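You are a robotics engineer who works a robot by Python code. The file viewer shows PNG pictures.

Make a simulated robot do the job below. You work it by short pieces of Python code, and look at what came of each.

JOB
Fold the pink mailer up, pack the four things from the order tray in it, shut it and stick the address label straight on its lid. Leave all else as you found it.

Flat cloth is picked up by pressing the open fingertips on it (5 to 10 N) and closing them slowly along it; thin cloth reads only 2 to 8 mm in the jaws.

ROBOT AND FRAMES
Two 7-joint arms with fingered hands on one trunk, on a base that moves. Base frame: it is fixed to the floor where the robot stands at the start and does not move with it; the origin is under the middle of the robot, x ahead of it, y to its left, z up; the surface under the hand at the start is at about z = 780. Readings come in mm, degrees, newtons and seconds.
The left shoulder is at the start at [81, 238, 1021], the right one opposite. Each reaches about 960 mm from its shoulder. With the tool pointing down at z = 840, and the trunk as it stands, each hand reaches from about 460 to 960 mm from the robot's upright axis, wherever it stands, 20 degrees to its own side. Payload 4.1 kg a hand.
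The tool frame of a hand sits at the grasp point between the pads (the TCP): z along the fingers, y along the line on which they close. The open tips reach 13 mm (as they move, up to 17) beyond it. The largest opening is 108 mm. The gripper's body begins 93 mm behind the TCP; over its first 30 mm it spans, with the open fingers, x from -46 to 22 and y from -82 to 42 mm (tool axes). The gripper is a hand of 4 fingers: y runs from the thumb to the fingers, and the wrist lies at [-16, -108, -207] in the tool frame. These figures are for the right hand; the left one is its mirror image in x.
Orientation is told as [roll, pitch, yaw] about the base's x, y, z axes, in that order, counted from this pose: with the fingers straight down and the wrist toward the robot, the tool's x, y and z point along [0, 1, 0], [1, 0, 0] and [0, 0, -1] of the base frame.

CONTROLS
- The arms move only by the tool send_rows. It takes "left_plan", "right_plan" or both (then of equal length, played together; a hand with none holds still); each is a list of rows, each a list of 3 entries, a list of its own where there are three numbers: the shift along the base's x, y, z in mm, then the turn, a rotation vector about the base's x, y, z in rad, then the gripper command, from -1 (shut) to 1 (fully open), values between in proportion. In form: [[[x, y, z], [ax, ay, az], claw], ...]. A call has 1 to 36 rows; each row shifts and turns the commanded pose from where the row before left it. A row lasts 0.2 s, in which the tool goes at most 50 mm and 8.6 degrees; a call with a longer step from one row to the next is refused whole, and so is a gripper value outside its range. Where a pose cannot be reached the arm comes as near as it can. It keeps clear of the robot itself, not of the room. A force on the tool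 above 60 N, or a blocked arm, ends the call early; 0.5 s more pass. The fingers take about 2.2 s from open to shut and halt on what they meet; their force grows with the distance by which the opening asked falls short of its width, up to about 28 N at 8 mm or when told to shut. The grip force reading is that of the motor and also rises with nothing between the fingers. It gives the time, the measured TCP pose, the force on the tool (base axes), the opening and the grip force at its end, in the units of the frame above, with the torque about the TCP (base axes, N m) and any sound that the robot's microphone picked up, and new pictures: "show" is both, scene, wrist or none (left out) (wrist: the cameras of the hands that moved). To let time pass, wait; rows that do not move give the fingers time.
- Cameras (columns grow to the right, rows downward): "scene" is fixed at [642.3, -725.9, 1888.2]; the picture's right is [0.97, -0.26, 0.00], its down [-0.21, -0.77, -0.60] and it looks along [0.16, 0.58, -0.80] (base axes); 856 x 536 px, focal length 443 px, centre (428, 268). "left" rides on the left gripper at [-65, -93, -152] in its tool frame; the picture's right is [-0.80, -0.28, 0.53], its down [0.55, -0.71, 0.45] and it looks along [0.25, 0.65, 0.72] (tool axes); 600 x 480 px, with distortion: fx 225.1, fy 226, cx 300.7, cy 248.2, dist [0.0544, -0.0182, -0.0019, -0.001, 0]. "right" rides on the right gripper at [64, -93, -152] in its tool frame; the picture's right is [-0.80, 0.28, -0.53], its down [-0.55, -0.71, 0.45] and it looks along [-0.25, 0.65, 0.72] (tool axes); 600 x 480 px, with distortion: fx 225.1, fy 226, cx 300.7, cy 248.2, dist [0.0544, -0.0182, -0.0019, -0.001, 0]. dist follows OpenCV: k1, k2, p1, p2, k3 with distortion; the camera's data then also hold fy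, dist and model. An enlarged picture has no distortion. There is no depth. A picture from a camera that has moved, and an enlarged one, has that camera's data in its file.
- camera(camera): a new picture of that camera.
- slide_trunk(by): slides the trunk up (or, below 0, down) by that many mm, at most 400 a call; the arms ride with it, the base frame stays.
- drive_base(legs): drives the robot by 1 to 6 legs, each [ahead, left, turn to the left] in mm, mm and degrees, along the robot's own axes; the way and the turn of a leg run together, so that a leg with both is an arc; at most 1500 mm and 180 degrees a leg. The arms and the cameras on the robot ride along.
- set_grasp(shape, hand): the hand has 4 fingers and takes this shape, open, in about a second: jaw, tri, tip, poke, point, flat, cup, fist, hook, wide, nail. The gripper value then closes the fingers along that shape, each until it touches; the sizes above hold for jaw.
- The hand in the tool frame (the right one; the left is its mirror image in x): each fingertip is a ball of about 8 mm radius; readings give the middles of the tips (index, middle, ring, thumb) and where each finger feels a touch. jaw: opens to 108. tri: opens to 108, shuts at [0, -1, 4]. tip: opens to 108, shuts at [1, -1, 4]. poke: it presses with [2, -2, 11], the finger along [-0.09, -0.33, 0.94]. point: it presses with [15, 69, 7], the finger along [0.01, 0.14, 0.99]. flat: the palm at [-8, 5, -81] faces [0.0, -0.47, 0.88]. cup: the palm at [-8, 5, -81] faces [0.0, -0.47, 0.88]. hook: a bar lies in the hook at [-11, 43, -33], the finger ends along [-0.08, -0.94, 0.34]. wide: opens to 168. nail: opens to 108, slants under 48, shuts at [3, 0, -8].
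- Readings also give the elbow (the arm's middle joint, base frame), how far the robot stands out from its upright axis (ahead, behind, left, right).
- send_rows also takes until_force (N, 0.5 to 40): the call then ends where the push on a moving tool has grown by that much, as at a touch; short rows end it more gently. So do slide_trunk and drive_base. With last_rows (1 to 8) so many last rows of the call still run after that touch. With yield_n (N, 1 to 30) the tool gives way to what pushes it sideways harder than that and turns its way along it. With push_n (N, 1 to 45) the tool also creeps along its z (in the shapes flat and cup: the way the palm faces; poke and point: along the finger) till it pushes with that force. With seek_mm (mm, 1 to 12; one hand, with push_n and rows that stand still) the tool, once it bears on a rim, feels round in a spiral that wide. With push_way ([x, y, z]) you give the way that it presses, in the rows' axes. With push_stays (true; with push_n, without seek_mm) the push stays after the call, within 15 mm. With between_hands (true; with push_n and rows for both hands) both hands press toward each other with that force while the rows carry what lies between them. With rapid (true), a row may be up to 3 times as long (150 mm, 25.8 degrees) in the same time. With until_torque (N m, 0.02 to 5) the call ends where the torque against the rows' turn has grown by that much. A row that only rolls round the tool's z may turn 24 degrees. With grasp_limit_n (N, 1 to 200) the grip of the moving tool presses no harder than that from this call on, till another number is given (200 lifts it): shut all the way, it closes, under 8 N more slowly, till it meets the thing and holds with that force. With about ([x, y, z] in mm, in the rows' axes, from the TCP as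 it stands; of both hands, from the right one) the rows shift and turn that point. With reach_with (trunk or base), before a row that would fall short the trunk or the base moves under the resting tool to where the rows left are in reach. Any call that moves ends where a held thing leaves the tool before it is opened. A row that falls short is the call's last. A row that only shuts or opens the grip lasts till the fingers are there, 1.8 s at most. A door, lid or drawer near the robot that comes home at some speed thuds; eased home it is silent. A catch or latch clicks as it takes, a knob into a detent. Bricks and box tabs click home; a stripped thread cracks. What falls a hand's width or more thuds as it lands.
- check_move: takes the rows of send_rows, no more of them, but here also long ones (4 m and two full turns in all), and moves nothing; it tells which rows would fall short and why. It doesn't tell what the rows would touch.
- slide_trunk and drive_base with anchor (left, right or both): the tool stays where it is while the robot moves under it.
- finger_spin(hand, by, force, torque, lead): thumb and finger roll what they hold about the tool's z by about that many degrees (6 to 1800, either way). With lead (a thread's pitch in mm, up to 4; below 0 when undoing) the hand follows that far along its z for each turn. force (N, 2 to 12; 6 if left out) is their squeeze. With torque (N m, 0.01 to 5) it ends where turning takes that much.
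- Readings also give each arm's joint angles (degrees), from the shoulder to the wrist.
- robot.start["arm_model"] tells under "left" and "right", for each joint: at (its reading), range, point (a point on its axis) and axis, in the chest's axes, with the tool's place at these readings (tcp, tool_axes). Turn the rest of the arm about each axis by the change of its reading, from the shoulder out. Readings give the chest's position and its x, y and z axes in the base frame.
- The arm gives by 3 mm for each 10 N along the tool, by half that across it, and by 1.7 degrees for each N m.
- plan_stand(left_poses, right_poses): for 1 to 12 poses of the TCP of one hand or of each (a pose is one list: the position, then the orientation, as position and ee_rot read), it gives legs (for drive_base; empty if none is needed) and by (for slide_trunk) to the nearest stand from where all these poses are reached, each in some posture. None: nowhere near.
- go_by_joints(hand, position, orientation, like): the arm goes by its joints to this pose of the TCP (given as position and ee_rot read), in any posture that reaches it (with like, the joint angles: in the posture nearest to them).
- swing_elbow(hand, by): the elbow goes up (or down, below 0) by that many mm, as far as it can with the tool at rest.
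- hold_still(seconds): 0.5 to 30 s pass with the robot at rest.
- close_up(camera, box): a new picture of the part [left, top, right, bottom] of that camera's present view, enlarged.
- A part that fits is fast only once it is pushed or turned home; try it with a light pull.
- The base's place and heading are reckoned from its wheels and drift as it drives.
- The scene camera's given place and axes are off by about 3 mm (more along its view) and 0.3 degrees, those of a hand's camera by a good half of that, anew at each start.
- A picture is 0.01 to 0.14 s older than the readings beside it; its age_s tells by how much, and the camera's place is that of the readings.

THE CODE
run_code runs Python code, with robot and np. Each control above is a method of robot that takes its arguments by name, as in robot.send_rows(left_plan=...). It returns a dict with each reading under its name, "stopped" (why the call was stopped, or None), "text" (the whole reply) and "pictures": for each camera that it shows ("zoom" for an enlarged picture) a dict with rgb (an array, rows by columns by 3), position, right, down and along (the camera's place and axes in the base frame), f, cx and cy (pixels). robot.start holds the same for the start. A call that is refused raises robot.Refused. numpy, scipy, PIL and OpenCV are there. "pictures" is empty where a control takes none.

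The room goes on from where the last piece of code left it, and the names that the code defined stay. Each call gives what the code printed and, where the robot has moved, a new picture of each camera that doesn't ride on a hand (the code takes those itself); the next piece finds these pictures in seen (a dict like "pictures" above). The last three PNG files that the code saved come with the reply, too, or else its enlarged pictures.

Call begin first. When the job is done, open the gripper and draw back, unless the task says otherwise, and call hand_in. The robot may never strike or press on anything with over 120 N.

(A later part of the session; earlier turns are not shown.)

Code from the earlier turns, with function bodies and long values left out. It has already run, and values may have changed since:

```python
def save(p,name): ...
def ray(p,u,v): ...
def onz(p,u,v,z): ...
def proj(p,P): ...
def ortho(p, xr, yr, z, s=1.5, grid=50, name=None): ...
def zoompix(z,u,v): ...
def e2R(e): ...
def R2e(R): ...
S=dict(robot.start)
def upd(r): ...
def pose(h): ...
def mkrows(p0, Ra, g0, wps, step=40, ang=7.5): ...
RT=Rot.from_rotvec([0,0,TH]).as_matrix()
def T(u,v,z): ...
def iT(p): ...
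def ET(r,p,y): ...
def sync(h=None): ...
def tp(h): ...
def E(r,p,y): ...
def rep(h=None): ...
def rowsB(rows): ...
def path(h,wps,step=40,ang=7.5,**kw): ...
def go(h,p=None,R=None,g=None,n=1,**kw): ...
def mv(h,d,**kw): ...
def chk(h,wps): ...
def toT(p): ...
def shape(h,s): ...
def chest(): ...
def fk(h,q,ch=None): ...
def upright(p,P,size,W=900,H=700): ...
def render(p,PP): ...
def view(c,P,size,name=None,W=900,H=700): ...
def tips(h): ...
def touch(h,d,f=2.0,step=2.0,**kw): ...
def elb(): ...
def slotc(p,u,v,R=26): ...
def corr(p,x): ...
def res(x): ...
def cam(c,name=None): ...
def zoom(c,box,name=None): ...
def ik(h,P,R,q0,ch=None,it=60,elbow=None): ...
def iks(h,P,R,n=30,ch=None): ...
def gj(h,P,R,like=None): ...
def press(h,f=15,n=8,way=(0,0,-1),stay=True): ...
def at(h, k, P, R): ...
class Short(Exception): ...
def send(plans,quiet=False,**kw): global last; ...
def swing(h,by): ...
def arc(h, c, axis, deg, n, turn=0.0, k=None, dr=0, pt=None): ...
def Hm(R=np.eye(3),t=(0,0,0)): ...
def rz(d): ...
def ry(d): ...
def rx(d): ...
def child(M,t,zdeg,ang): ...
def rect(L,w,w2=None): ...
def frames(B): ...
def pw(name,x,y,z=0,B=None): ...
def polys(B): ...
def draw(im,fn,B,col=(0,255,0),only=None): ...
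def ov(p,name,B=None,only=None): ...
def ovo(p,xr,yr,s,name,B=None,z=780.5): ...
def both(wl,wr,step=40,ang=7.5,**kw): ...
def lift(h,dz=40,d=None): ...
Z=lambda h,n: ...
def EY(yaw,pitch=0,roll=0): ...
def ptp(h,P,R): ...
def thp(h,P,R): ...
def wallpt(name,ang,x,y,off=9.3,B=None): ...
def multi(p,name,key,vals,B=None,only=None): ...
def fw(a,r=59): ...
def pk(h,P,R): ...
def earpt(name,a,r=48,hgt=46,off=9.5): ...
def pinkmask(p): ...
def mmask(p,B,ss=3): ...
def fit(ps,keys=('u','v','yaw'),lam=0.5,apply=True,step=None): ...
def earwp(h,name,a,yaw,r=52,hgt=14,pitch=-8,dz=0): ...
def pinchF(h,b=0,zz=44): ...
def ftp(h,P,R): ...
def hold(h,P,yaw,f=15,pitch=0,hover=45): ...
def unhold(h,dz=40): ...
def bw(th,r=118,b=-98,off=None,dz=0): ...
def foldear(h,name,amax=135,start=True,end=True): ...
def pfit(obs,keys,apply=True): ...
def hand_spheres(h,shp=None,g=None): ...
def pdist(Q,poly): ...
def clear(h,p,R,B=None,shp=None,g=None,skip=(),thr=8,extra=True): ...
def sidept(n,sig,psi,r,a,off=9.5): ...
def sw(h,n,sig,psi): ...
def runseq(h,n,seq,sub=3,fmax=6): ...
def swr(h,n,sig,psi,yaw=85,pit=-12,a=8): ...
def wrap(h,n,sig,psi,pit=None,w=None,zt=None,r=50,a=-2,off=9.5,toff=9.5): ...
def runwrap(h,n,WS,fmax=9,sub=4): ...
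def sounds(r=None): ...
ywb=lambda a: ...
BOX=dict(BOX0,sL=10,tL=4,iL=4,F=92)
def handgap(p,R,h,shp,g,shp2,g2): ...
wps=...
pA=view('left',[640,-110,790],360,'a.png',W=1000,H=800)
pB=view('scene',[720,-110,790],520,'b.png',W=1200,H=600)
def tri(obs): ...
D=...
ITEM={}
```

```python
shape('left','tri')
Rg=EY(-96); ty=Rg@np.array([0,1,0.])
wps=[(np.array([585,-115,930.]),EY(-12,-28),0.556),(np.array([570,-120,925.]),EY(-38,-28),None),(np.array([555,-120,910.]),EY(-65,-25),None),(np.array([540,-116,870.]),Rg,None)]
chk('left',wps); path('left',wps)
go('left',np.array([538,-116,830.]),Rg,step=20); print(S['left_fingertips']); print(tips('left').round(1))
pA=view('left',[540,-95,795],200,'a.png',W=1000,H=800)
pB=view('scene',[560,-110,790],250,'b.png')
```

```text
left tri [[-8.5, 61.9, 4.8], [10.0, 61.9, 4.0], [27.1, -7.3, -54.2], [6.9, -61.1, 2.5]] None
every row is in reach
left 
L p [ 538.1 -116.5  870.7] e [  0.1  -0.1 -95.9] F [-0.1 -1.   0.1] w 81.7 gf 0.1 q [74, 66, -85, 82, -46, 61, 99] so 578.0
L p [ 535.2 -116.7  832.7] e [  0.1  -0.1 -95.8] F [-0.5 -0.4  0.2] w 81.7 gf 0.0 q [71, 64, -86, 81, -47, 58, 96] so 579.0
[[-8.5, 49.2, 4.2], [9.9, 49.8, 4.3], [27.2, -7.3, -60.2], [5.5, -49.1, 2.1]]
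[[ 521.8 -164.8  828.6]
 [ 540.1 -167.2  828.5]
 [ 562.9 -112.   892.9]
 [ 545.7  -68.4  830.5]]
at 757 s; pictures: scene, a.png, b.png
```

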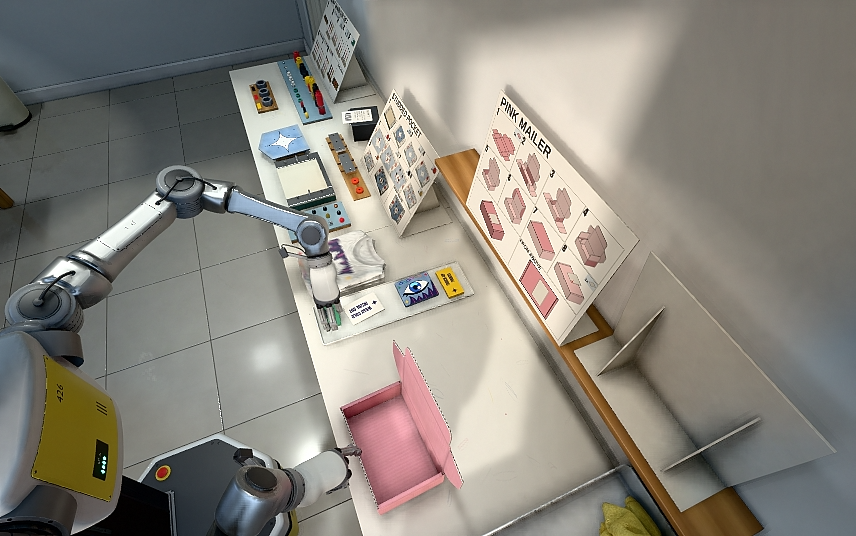

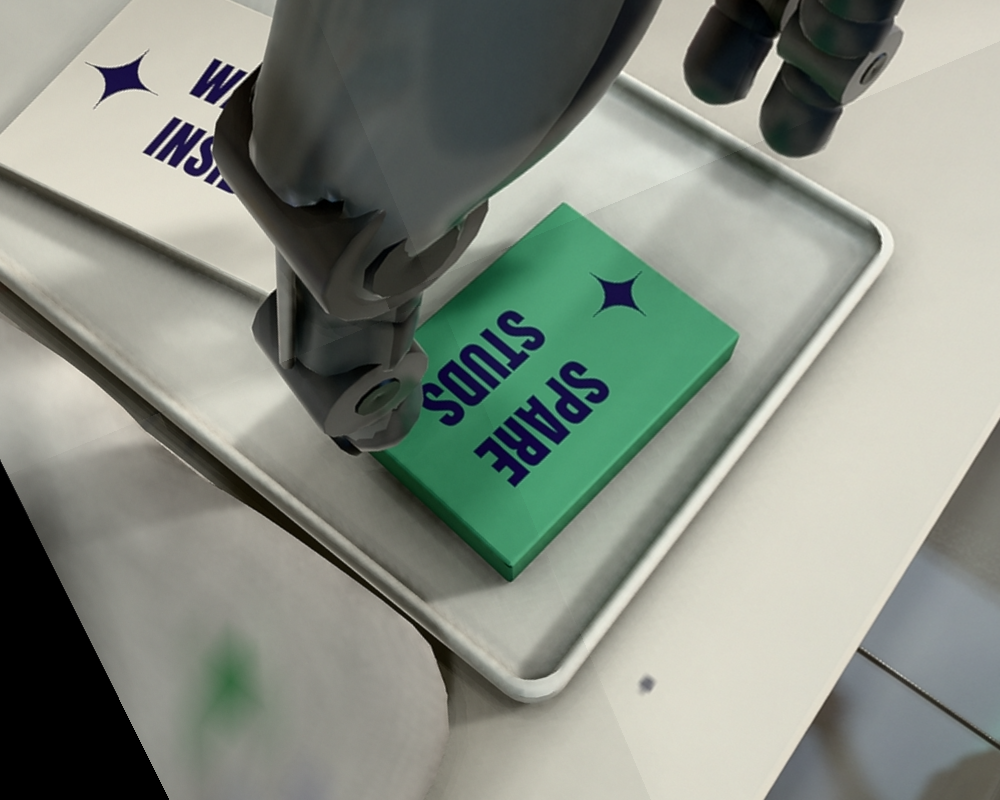

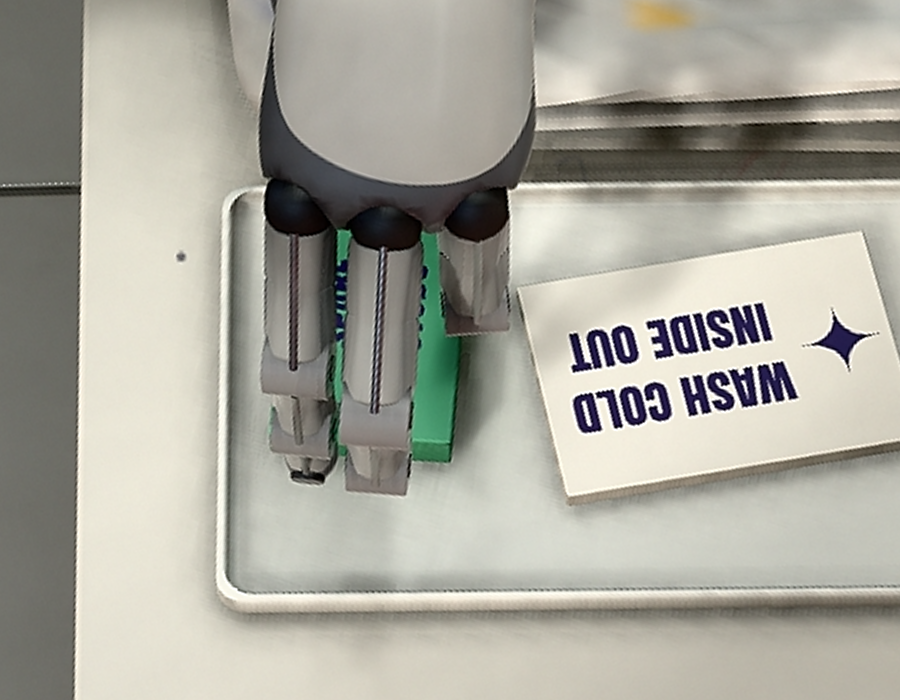

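```python
for z in (793,796,799): print(z,[onz(pA,*x,z)[:2].round(1).tolist() for x in [(511,568),(739,332),(564,203),(290,502),(470,650),(700,445),(890,240)]])
print(tri([(pA,564,203),(pB,453,440)]), tri([(pA,888,240),(pB,224,602)]), tri([(pA,535,693),(pB,226,192)]))
for z in (780,783,786): print(onz(pA,511,582,z).round(1))
```

```text
793 [[517.5, -69.2], [510.7, -138.9], [559.4, -143.6], [559.3, -53.7], [514.1, -52.5], [503.2, -112.0], [496.8, -179.1]]
796 [[517.0, -68.4], [510.3, -137.0], [558.1, -141.7], [558.0, -53.2], [513.6, -52.0], [502.8, -110.6], [496.6, -176.5]]
799 [[516.4, -67.6], [509.8, -135.1], [556.9, -139.7], [556.8, -52.6], [513.1, -51.4], [502.5, -109.1], [496.4, -174.0]]
(array([ 559.23, -142.39,  794.73]), np.float64(0.5700224779074221)) (array([ 497.17, -185.41,  785.18]), np.float64(0.6322133216330874)) (array([499.37, -54.29, 789.58]), np.float64(1.2232503973324722))
[518.2 -70.2 780. ]
[517.7 -69.5 783. ]
[517.1 -68.8 786. ]
at 757 s; pictures: none, as the robot has not moved
```

```python
h='left'
mv(h,[1,5.5,-20],step=10)
print(tips(h).round(1))
r=touch(h,[0,0,-14],1.5); print(tips(h).round(1))
sync(h); 
r=touch(h,[-0.6,-6,-1.5],3); print(tips(h).round(1))
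pA=view('left',[540,-95,795],200,'a.png',W=1000,H=800)
```

```text
L p [ 537.5 -110.5  811. ] e [  0.1  -0.1 -95.8] F [-0.5  0.3 -0.1] w 81.7 gf 0.0 q [69, 63, -86, 80, -47, 58, 94] so 579.0
[[ 524.1 -158.6  806.9]
 [ 542.3 -161.1  806.8]
 [ 565.2 -105.9  871.2]
 [ 547.9  -62.2  808.8]]
L p [ 537.7 -111.3  796.9] e [  0.   -0.1 -95.9] F [-0.8  0.6 -0.5] w 81.7 gf 0.1 q [68, 62, -86, 79, -47, 57, 93] so 579.0
[[ 524.2 -159.3  792.8]
 [ 542.4 -161.8  792.7]
 [ 565.5 -106.7  857.1]
 [ 548.2  -63.   794.7]]
L p [ 539.2 -117.6  796.4] e [  0.1  -0.3 -95.8] F [0.9 0.4 1.3] w 81.0 gf 0.1 q [68, 62, -86, 79, -47, 56, 94] so 579.0
    left_touch: [-, [13.1, 50.6, 12.6], -, -]
[[ 525.8 -165.7  792.4]
 [ 543.5 -167.3  792.6]
 [ 567.  -112.8  856.6]
 [ 549.7  -69.4  794.1]]
at 761 s; pictures: scene, a.png
```

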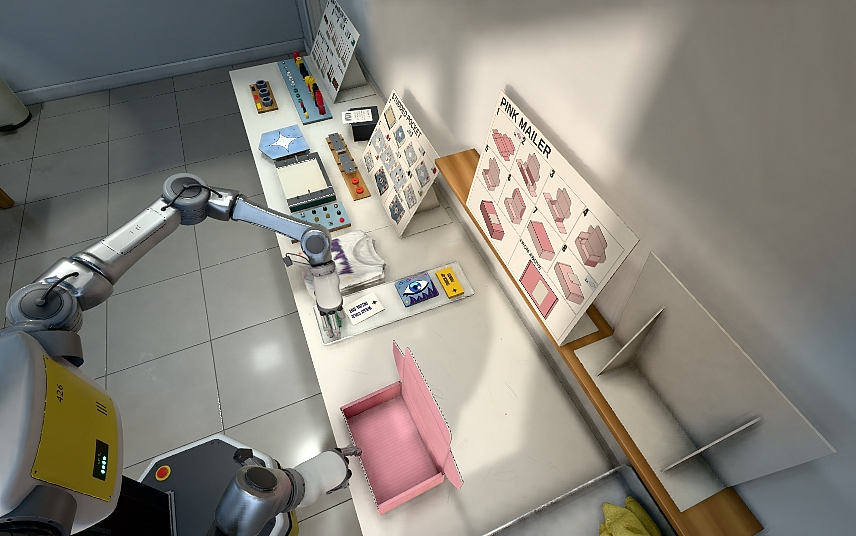

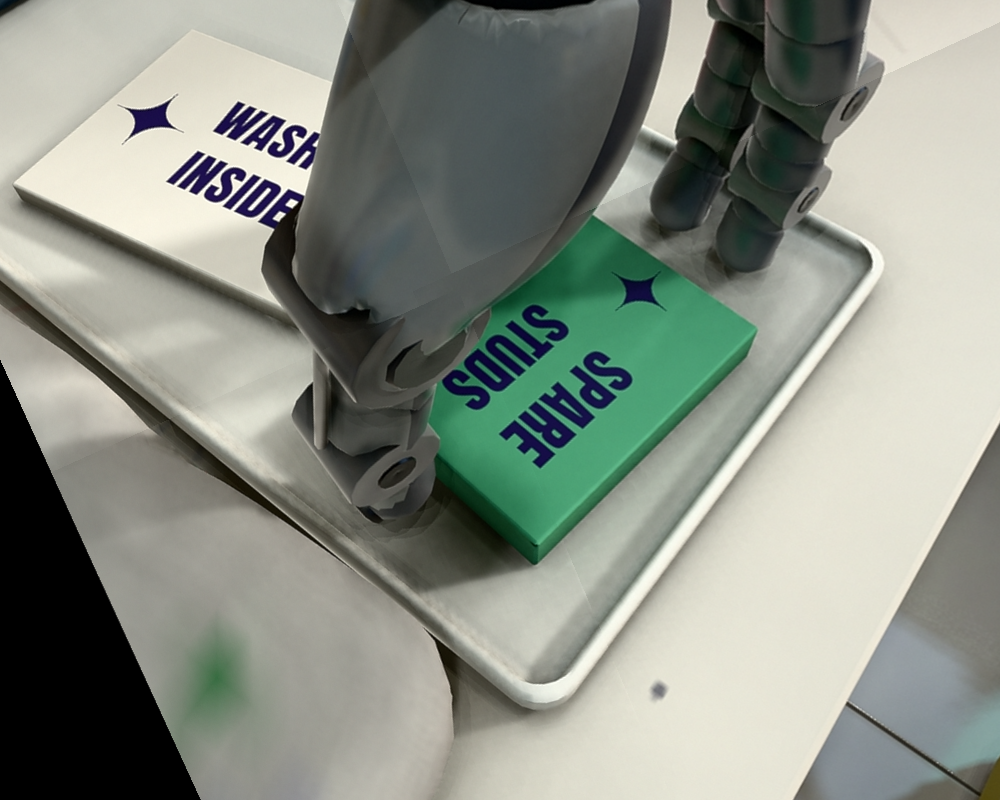

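```python
sync(h); mv(h,[0.4,4,0.8],g=0.36,n=3,grasp_limit_n=10)
go(h,None,None,-1,n=4); print(tips(h).round(1))
mv(h,[0,0,24],step=8); mv(h,[0,0,80],step=20)
cam('left','a.png')
```

```text
L p [ 538.5 -113.7  797.2] e [  0.   -0.1 -95.8] F [ 0.1  0.7 -0.8] w 67.5 gf 0.4 q [68, 62, -86, 79, -47, 57, 94] so 579.0
    left_touch: [[-9.5, 37.5, 4.3], [10.7, 38.5, 5.7], -, [3.7, -32.5, 3.2]]
L p [ 538.7 -113.8  797.7] e [  0.1  -0.2 -95.8] F [-0.6 -2.   0.9] w 66.1 gf 10.3 q [68, 62, -86, 79, -47, 57, 94] so 579.0
    left_touch: [[-10.1, 36.0, 3.6], [10.1, 38.1, 5.6], -, [4.4, -34.5, 3.2]]
[[ 525.2 -154.8  794.2]
 [ 543.8 -157.2  793.6]
 [ 566.3 -111.   868.4]
 [ 547.   -74.8  794.3]]
L p [ 537.  -113.2  820.2] e [  0.1  -0.1 -95.8] F [ 0.7  0.6 -0.2] w 66.1 gf 9.7 q [70, 64, -86, 80, -47, 58, 96] so 579.0
    left_touch: [[-9.4, 35.8, 4.5], [10.2, 36.9, 3.7], -, [4.0, -34.3, 3.3]]
L p [ 537.9 -116.4  901.4] e [  0.1  -0.1 -95.8] F [-0.1  0.6 -0.3] w 66.1 gf 9.9 q [76, 67, -84, 82, -46, 63, 100] so 579.0
    left_touch: [[-9.7, 35.6, 4.4], [9.9, 37.6, 4.1], -, [4.5, -34.1, 2.5]]
at 766 s; pictures: scene, a.png
```

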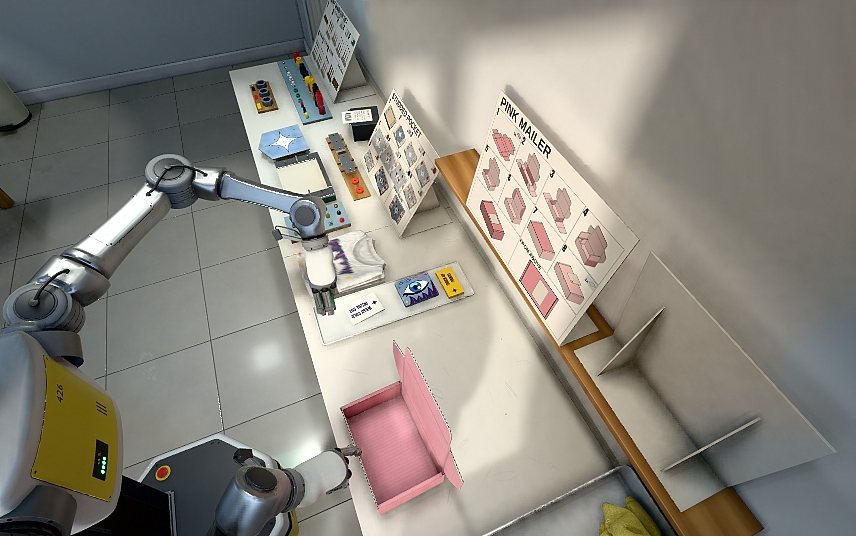

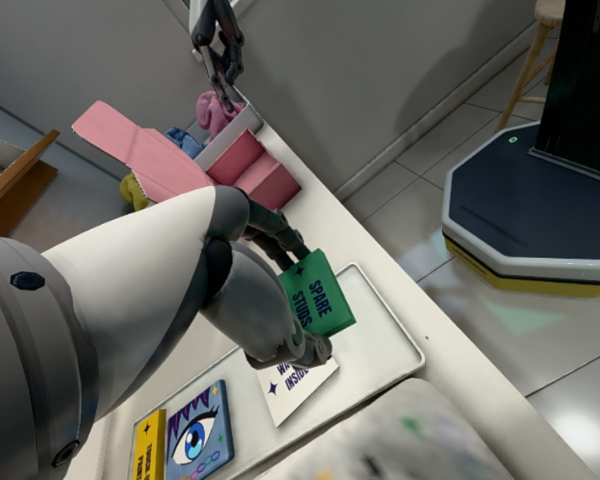

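```python
wr=[(np.array([450,-730,975.]),EY(25),None)]
chk('right',wr); path('right',wr); elb()
Rb=EY(BOX['yaw']-90)
P=pw('floor',8,38,0); P[2]=797
for dz in (0,30,60,100): print(dz,clear('left',P+[0,0,dz],Rb,shp='tri',g=0.45,thr=14))
wl=[(np.array([560,-300,915.]),Rb,None),(P+[0,0,110],Rb,None)]
chk('left',wl+[(P,Rb,None)]); path('left',wl,step=35)
go('left',P+[0,0,14],Rb,step=20)
view('scene',[575,-505,820],420,'a.png'); cam('right','b.png')
```

```text
every row is in reach
right 
R p [ 448.7 -730.3  973.5] e [ 0.2  0.4 25.2] F [-0.2 -0.1  0.7] w 103.7 gf 0.1 q [131, 106, -139, 132, 83, -38, 25] so 676.0
elbows [ 287.  177. 1148.] [  52. -929. 1262.] [704.0, 289.0, 589.0, 676.0]
0 ['floor-idxtip 2', 'lid-wrist 12', 'dL-wrist 7', 'eBL-thumb 13', 'tL-thumb 13', 'iL-thumb 7', 'table-idxtip 6']
30 ['lid-wrist 12', 'tuck-wrist 13', 'dL-wrist 12', 'eBL-thumb 14', 'tL-thumb 7', 'iL-thumb 7']
60 ['tuck-wrist 12', 'tL-thumb 14', 'iL-thumb 14']
100 ['tuck-wrist 13']
every row is in reach
left 
L p [ 577.7 -471.4  905.2] e [ -0.1   0.7 -87.5] F [ 1.   0.9 -0.7] w 65.7 gf 10.2 q [92, 25, -90, 61, -51, 49, 132] so 677.0
    left_touch: [[-10.8, 36.2, 3.8], [10.1, 36.3, 3.9], -, [3.9, -34.5, 2.5]]
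L p [ 579.6 -470.6  812. ] e [  0.    0.7 -87.5] F [-0.1  0.6  0. ] w 65.7 gf 9.6 q [84, 22, -92, 57, -53, 44, 127] so 678.0
    left_touch: [[-10.6, 36.4, 4.2], [8.9, 35.7, 3.7], -, [3.4, -33.7, 3.0]]
at 773 s; pictures: scene, a.png, b.png
```

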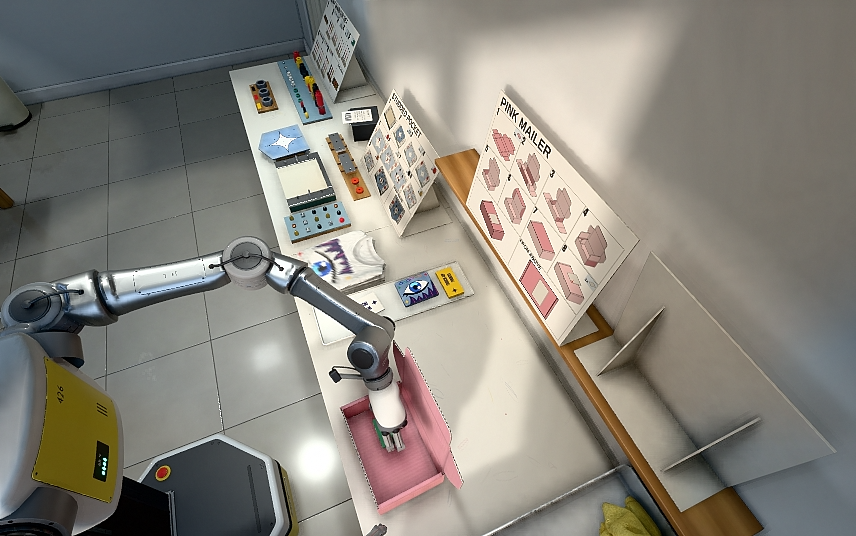

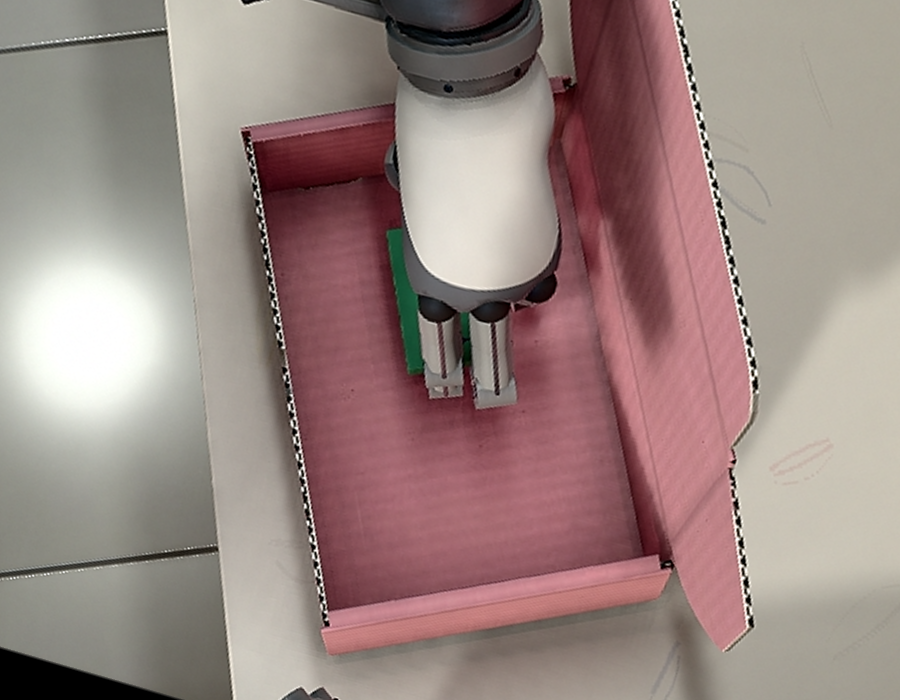

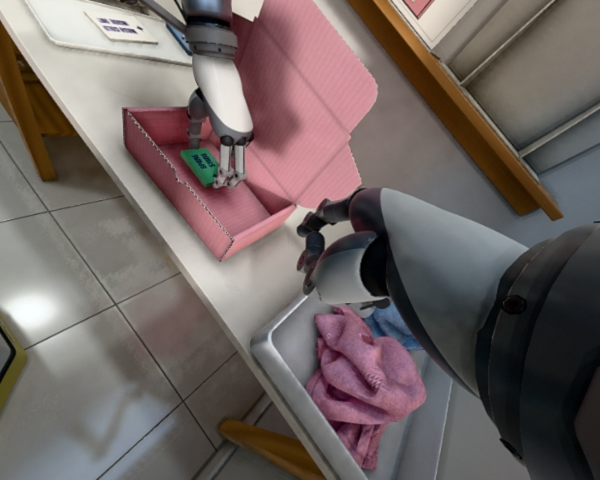

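```python
touch(h,[0,0,-17],1.5); sync(h)
go(h,None,None,0.42,n=3); mv(h,[0,0,110],step=22)
wl=[(np.array([560,-300,925.]),Rb,None),(np.array([570,-230,930.]),EY(-65,-25),0.4),(np.array([590,-170,930.]),EY(-38,-28),None),(np.array([620,-135,930.]),EY(-12,-28),None),(np.array([650,-130,900.]),EY(0,0),None)]
chk(h,wl); path(h,wl)
def poseB(p,R): return list(RT@np.array(p,float))+list(R2e(RT@R))
r=robot.plan_stand(left_poses=[poseB([901,-131,797],EY(0)),poseB([901,-131,880],EY(0)),poseB([585,-550,800],Rb),poseB([635,-118,797],EY(-81))]); print(r['text'])
view('scene',[575,-505,820],420,'a.png')
```

```text
>> ["stopped in row 9 (left hand): the force on the tool changed by as much as was asked; the commanded pose now lies on the row's line, as far along as th"]
L p [ 579.  -473.8  797.4] e [  0.    0.7 -87.5] F [ 0.  -0.6 -0.8] w 65.7 gf 10.2 q [83, 21, -92, 56, -53, 44, 126] so 678.0
    left_touch: [[-10.2, 35.4, 3.6], [9.7, 37.0, 5.7], -, [3.5, -33.7, 3.0]]
L p [ 578.2 -473.3  797. ] e [  0.    0.7 -87.5] F [0.  0.2 0.2] w 78.3 gf 0.1 q [83, 21, -92, 57, -53, 44, 126] so 677.0
    left_touch: [-, [14.1, 48.7, 12.3], -, -]
L p [ 578.6 -474.1  908.9] e [  0.    0.7 -87.5] F [ 0.1 -0.3  0. ] w 78.3 gf 0.0 q [92, 25, -90, 61, -51, 49, 132] so 677.0
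every row is in reach
left 
L p [ 649.7 -129.1  899.3] e [-0.1 -0.1  0.3] F [ 0.3 -0.  -0.4] w 76.2 gf 0.0 q [106, 58, -123, 108, 53, -41, 96] so 676.0
legs: [[225.0, 0.0, 0.0]]
by: 0.0
at 784 s; pictures: scene, a.png
```

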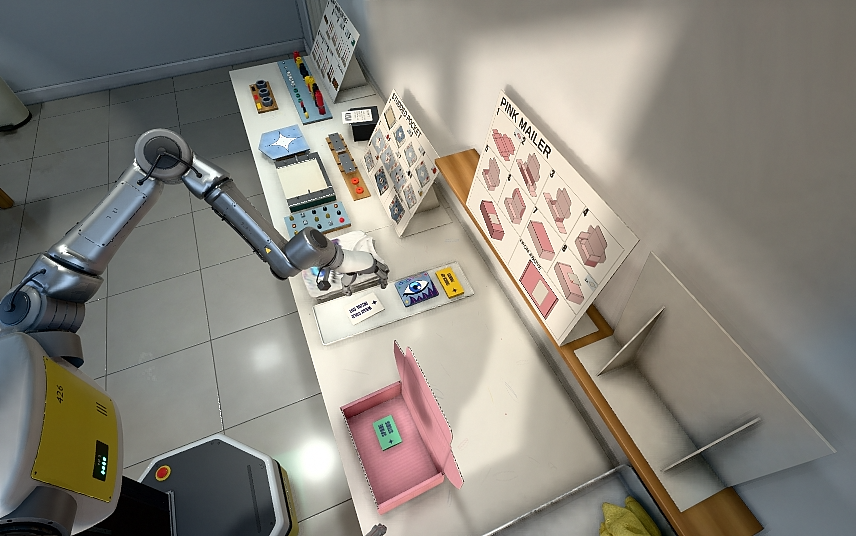

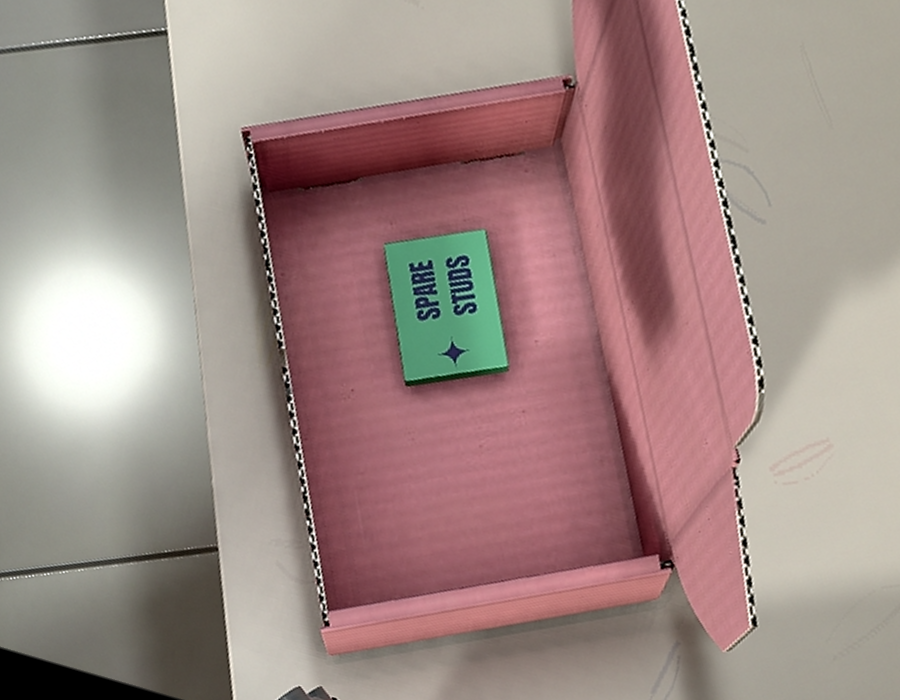

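```python
shape('right','fist')
wr=[(np.array([440,-725,1040.]),EY(15,-10),None)]
chk('right',wr); path('right',wr); elb()
print(onz(seen['scene'] if False else cam('scene'),292,490,250))
r=upd(robot.drive_base(legs=[[140,0,0]])); print(r['stopped'],S['robot x, y, heading']); sync(); rep()
shape('left','jaw')
wl=[(np.array([901,-137,860.]),EY(0),0.25),(np.array([901,-137,797.]),EY(0),None)]
chk('left',wl)
```

```text
right fist [[8.3, 18.8, -18.5], [-10.0, -8.3, -59.4], [-26.7, -12.0, -60.6], [9.8, 26.1, -31.0]] None
every row is in reach
right 
R p [ 437.3 -727.  1037.5] e [ 0.  -9.4 15. ] F [0.1 0.4 0.1] w 0.0 gf 0.1 q [126, 116, -124, 141, 71, -44, 42] so 685.0
elbows [ 321.   97. 1276.] [  -1. -942. 1227.] [797.0, 289.0, 514.0, 685.0]
[ 238.08 -364.31  250.  ]
None [116.6, -325.7, 8.0]
L p [ 793.6 -128.4  899.2] e [ 0.  -0.1  0.3] F [ 0.4  0.4 -0.4] w 76.2 gf 0.1 q [106, 58, -123, 108, 53, -40, 96] so 685.0
R p [ 584.4 -726.8 1035.8] e [-0.1 -9.3 15.1] F [-0.2 -1.7 -0.2] w 0.0 gf 0.1 q [126, 116, -124, 141, 71, -44, 42] so 685.0
left jaw [[-7.9, 60.9, 3.3], [8.8, 60.8, 4.5], [28.8, 57.3, 2.3], [6.4, -61.1, 1.8]] None
every row is in reach
left
at 790 s; pictures: scene
```

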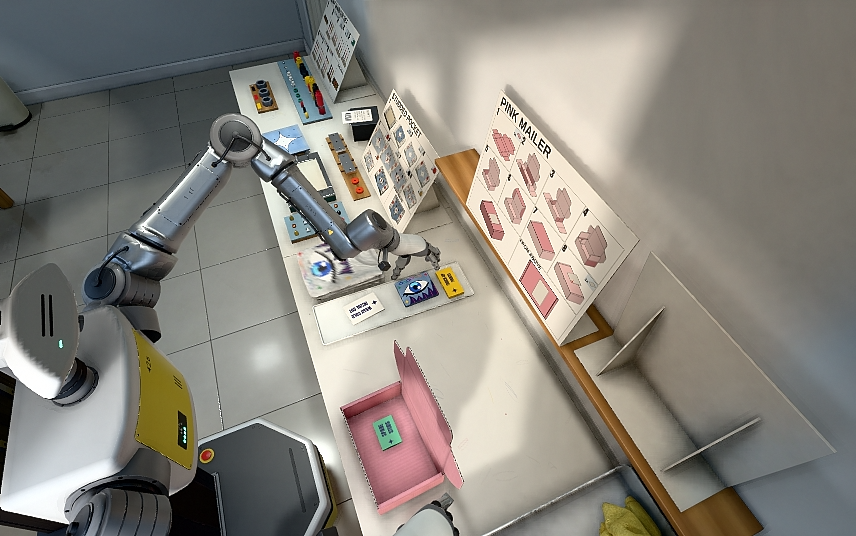

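```python
path('left',[(np.array([901,-137,880.]),EY(0),0.06),(np.array([901,-137,835.]),EY(0),None)],step=25); print(tips(h).round(1))
pA=view('left',[880,-131,797],220,W=1000,H=800)
ortho(pA,(730,970),(-210,-50),799,s=4,grid=20,name='a.png'); save(pA,'b.png')
```

```text
L p [ 900.7 -139.9  834.8] e [ 0.1  0.2 -0.1] F [ 0.3 -0.1 -0.3] w 55.9 gf 0.1 q [97, 43, -123, 80, 66, -31, 82] so 685.0
[[ 937.2 -148.8  830. ]
 [ 936.9 -129.   830.9]
 [ 938.5 -111.8  835. ]
 [ 866.1 -136.6  831.8]]
at 792 s; pictures: scene, a.png, b.png
```

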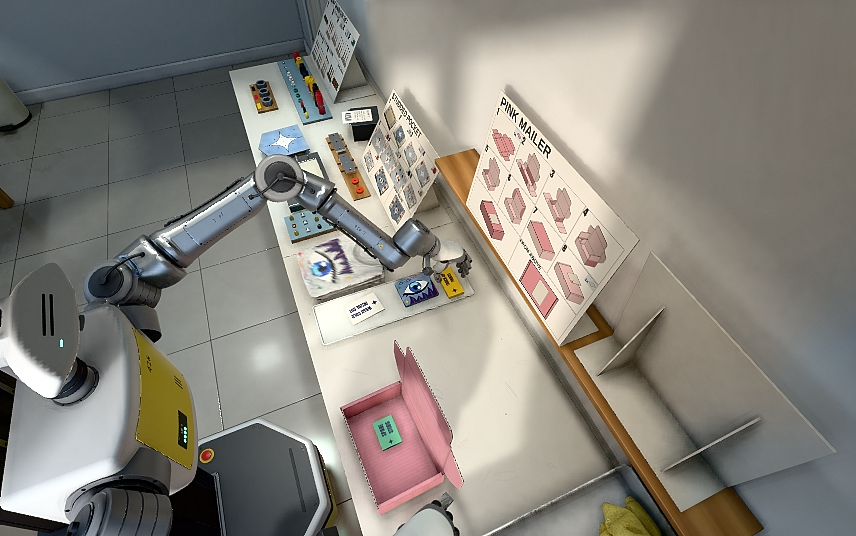

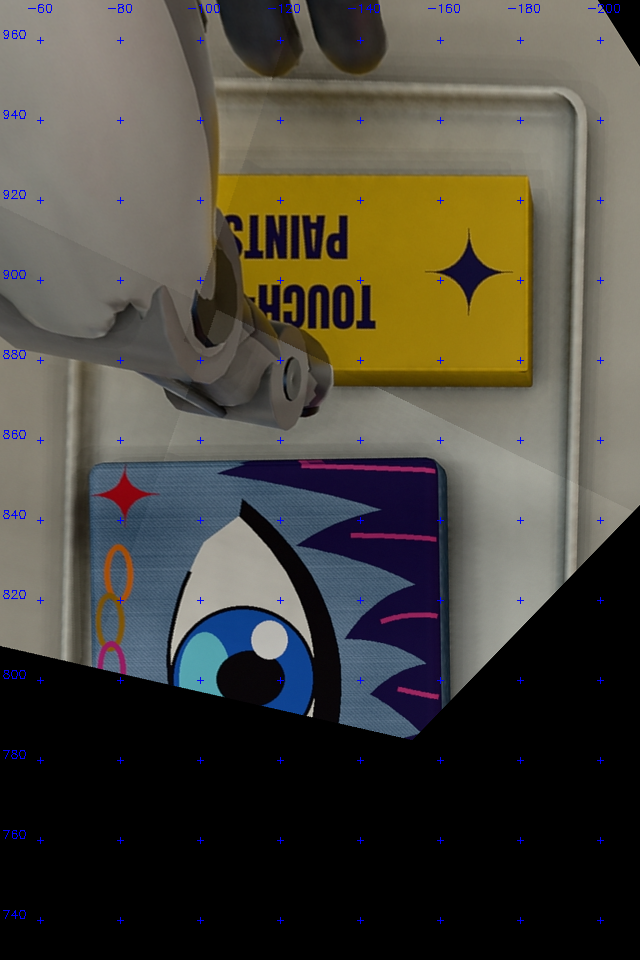

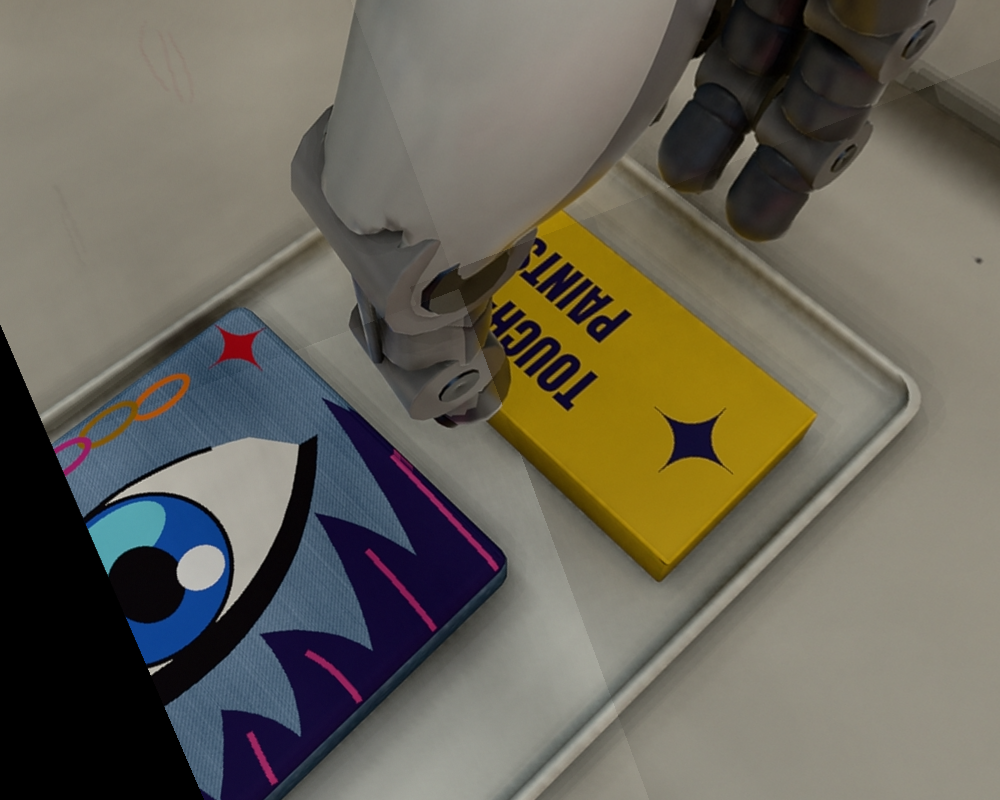

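```python
mv(h,[0.5,0,-22],step=11,quiet=True); touch(h,[0,0,-14.5],2); print(tips(h).round(1))
go(h,None,None,-1,n=5,grasp_limit_n=10); print(tips(h).round(1)); zY=tp(h)[0][2]; pY=tp(h)[0].copy()
mv(h,[0,0,24],step=8); mv(h,[-60,0,70],step=20)
cam('left','a.png')
```

```text
L p [ 901.6 -136.8  798.4] e [ 0.   0.1 -0.1] F [-0.4  0.3 -0.2] w 57.0 gf 0.0 q [94, 41, -123, 77, 62, -29, 85] so 685.0
[[ 938.4 -145.9  793.4]
 [ 938.8 -127.5  793.9]
 [ 939.3 -108.7  798.6]
 [ 865.5 -134.5  795.6]]
L p [ 901.7 -136.7  798.6] e [ 0.   0.1 -0.1] F [-0.7 -0.   0.9] w 46.1 gf 9.6 q [94, 41, -123, 77, 62, -29, 85] so 685.0
    left_touch: [[-9.2, 25.2, 4.2], [8.7, 25.1, 3.6], [27.9, 23.9, 1.6], [3.6, -25.2, 3.3]]
[[ 932.1 -145.6  794.7]
 [ 932.7 -126.6  794.4]
 [ 930.9 -109.   798.4]
 [ 870.8 -134.4  795.8]]
L p [ 901.3 -136.   822.6] e [ 0.   0.1 -0.1] F [-0.8 -0.1 -0.6] w 45.9 gf 10.0 q [96, 42, -123, 79, 65, -30, 82] so 685.0
    left_touch: [[-9.2, 25.3, 4.3], [10.6, 25.3, 3.5], [28.6, 24.1, 2.3], [1.8, -25.4, 2.5]]
L p [ 842.3 -137.7  892.4] e [ 0.   0.1 -0.1] F [ 0.9  0.2 -0.2] w 45.9 gf 10.3 q [104, 52, -123, 97, 60, -36, 89] so 685.0
    left_touch: [[-8.8, 25.3, 3.8], [10.1, 25.0, 3.6], [28.3, 24.1, 2.3], [3.5, -24.8, 3.7]]
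at 800 s; pictures: scene, a.png
```

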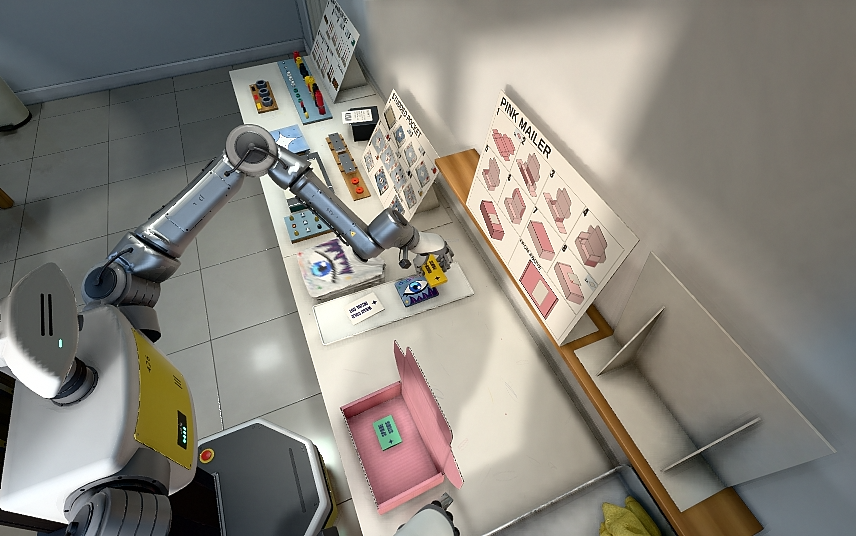

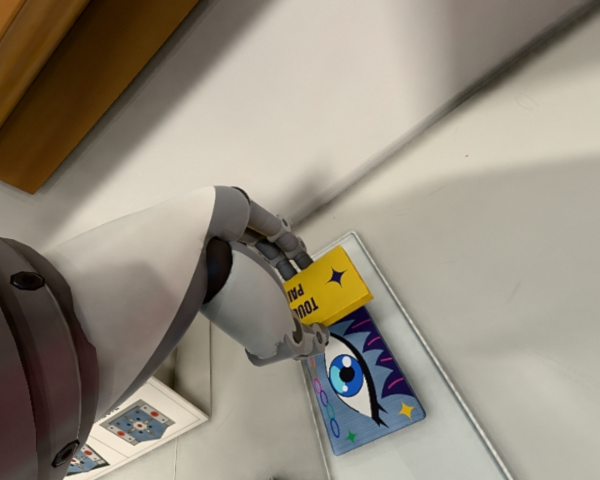

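```python
P=pw('floor',3,-42,0); P[2]=797.5
for dz in (0,30,60,100): print(dz,clear('left',P+[0,0,dz],Rb,shp='jaw',g=0.05,thr=14))
OUT=[(np.array([700,-150,925.]),EY(-12,-20),None),(np.array([620,-190,930.]),EY(-38,-26),None),(np.array([570,-260,930.]),EY(-65,-22),None),(np.array([562,-380,915.]),Rb,None)]
wl=OUT+[(P+[0,0,110],Rb,None)]
chk('left',wl+[(P,Rb,None)]); path('left',wl,step=35); elb()
pS=view('scene',[575,-505,820],420,'a.png'); pA=cam('left'); ov(pA,'b.png',BOX)
```

```text
0 ['floor-idxtip 3', 'lid-wrist 7', 'tuck-wrist 6', 'tR-idx 13', 'iR-ring 10', 'table-idxtip 6']
30 ['tuck-wrist 6', 'tR-idx 12', 'iR-mid 12']
60 ['tuck-wrist 6']
100 []
every row is in reach
left 
L p [ 580.  -553.7  909.2] e [ -0.5   0.  -87. ] F [-0.4 -0.5  0. ] w 45.2 gf 9.6 q [120, 19, -124, 93, 2, 13, 114] so 686.0
    left_touch: [[-8.8, 25.3, 4.1], [10.1, 24.4, 4.7], [26.4, 25.5, 3.5], [2.6, -25.6, 2.8]]
elbows [ 505. -175. 1304.] [ 147. -939. 1228.] [596.0, 289.0, 305.0, 686.0]
at 805 s; pictures: scene, a.png, b.png
```

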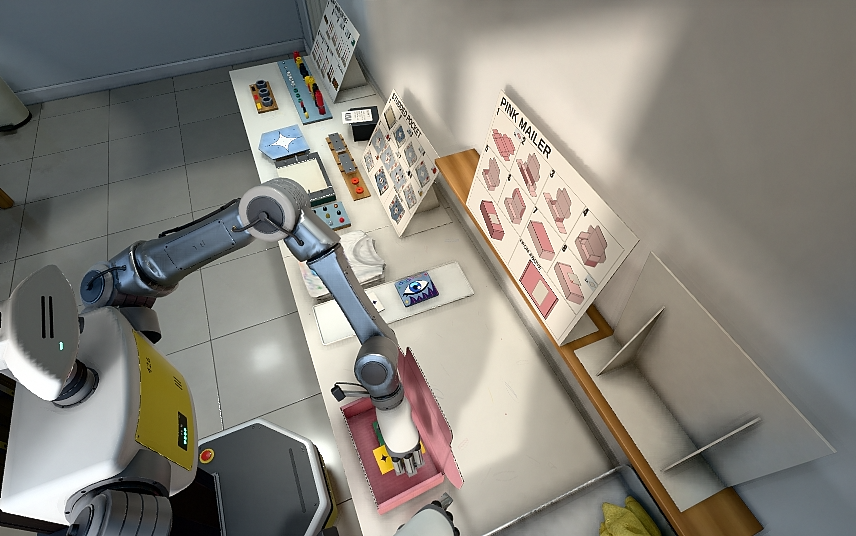

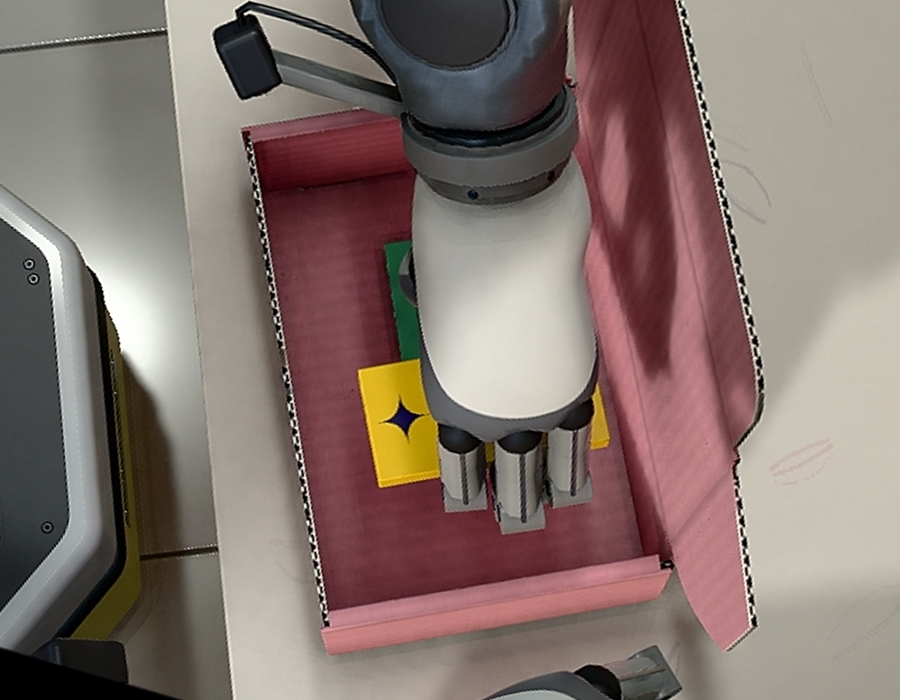

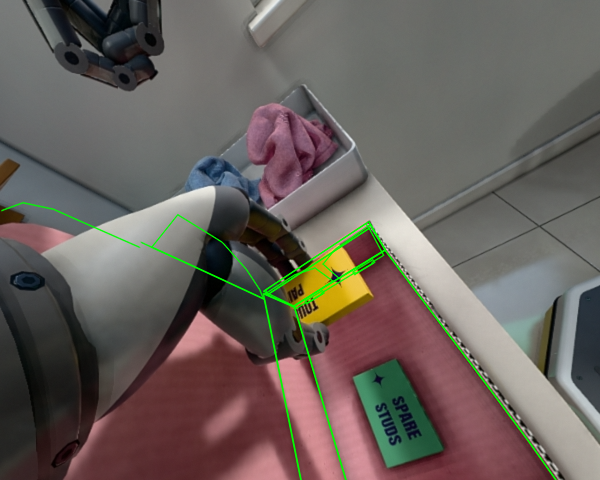

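```python
go(h,P+[0,0,14],Rb,step=20); touch(h,[0,0,-17],1.5); sync(h)
go(h,None,None,0.06,n=3); mv(h,[-3,0,110],step=22)
BACK=[(np.array([562,-380,920.]),Rb,None),(np.array([570,-260,930.]),EY(-65,-25),None),(np.array([620,-190,930.]),EY(-38,-28),None),(np.array([700,-150,925.]),EY(-12,-26),None),(np.array([800,-122,880.]),EY(1),None)]
chk(h,BACK); path(h,BACK); shape(h,'wide'); rep(h)
view('scene',[575,-505,820],420,'a.png')
```

```text
L p [ 577.7 -552.6  811.2] e [ -0.1  -0.1 -87. ] F [-0.1  0.3 -0.4] w 45.8 gf 9.8 q [109, 14, -124, 91, 0, 6, 109] so 687.0
    left_touch: [[-9.0, 25.0, 4.1], [10.0, 25.4, 4.4], [26.5, 24.9, 3.5], [3.6, -24.8, 3.1]]
>> ["stopped in row 9 (left hand): the force on the tool changed by as much as was asked; the commanded pose now lies on the row's line, as far along as th"]
L p [ 581.  -554.1  798.3] e [  0.1  -0.2 -87.1] F [ 0.7 -1.4  1.1] w 45.6 gf 10.1 q [107, 14, -125, 90, 0, 6, 108] so 687.0
    left_touch: [[-9.0, 25.1, 4.2], [10.1, 25.0, 3.1], [28.1, 25.6, 3.1], [3.1, -25.0, 3.9]]
L p [ 580.8 -553.9  798.1] e [  0.   -0.2 -87.1] F [-0.5  0.3 -0.6] w 56.1 gf 0.1 q [107, 14, -125, 89, 0, 6, 108] so 687.0
    left_touch: [-, [9.1, 68.6, -38.4], -, -]
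L p [ 576.6 -555.8  908.6] e [  0.   -0.2 -87.1] F [-0.2 -0.4  0.4] w 56.6 gf 0.1 q [120, 18, -124, 94, 5, 12, 112] so 687.0
every row is in reach
left 
L p [ 799.1 -119.5  883.3] e [-0.4  0.3  1.1] F [ 0.1  0.5 -0.6] w 56.6 gf 0.1 q [96, 60, -112, 107, 53, -46, 90] so 685.0
left wide [[-9.4, 89.9, -18.0], [8.7, 87.8, -16.2], [28.6, 86.6, -19.1], [10.7, -88.0, -13.3]] None
L p [ 799.1 -121.3  882.6] e [-0.1  0.2  1.1] F [0.6 0.1 0.3] w 157.5 gf 0.2 q [96, 60, -112, 107, 53, -46, 90] so 685.0
at 818 s; pictures: scene, a.png
```

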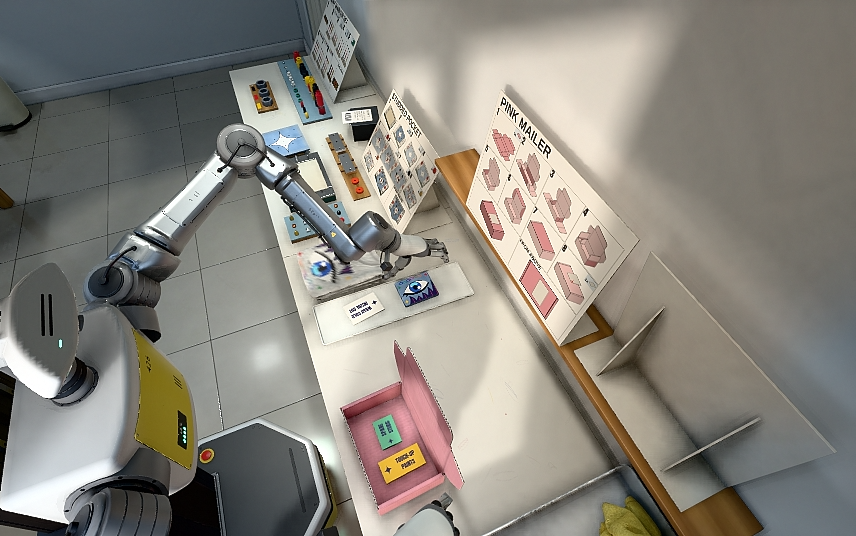

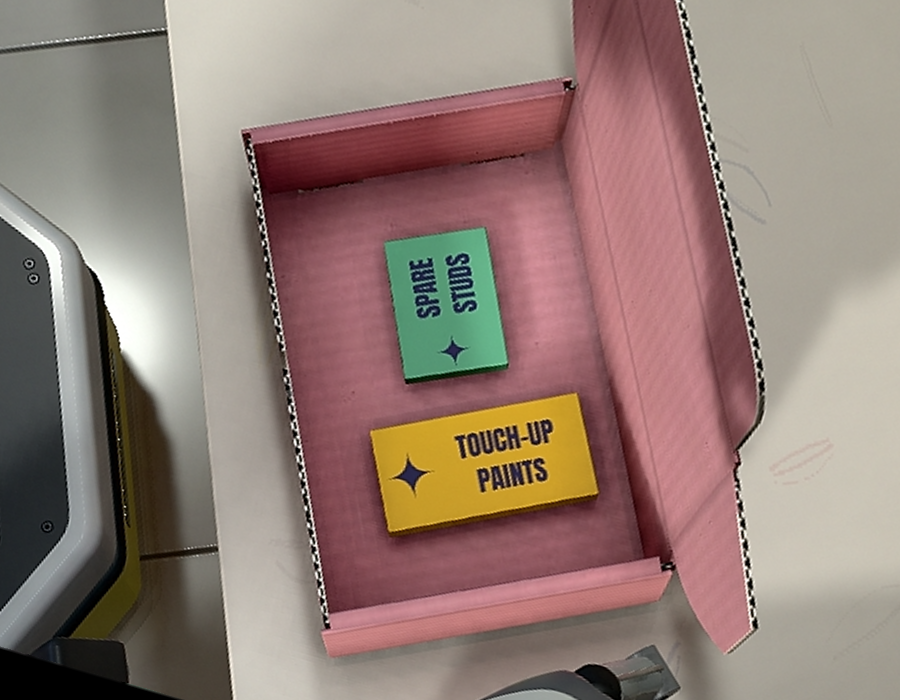

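```python
go(h,np.array([800,-122,840.]),EY(1),0.5,n=4); print(S['left_fingertips']); print(tips(h).round(1))
pA=view('left',[800,-118,797],240,W=1000,H=800)
ortho(pA,(720,900),(-210,-50),796,s=4,grid=20,name='a.png'); save(pA,'b.png')
```

```text
L p [ 801.  -120.5  840. ] e [-0.1  0.3  1.1] F [-0.3  0.3  0.1] w 132.7 gf 0.0 q [92, 58, -112, 105, 48, -45, 93] so 685.0
[[-9.3, 71.9, -3.6], [9.4, 74.1, -2.6], [27.4, 72.0, -5.4], [9.6, -72.0, -3.2]]
[[ 873.1 -128.5  843.2]
 [ 875.  -109.7  842.2]
 [ 872.5  -91.8  845. ]
 [ 728.9 -112.3  843.6]]
at 820 s; pictures: scene, a.png, b.png
```

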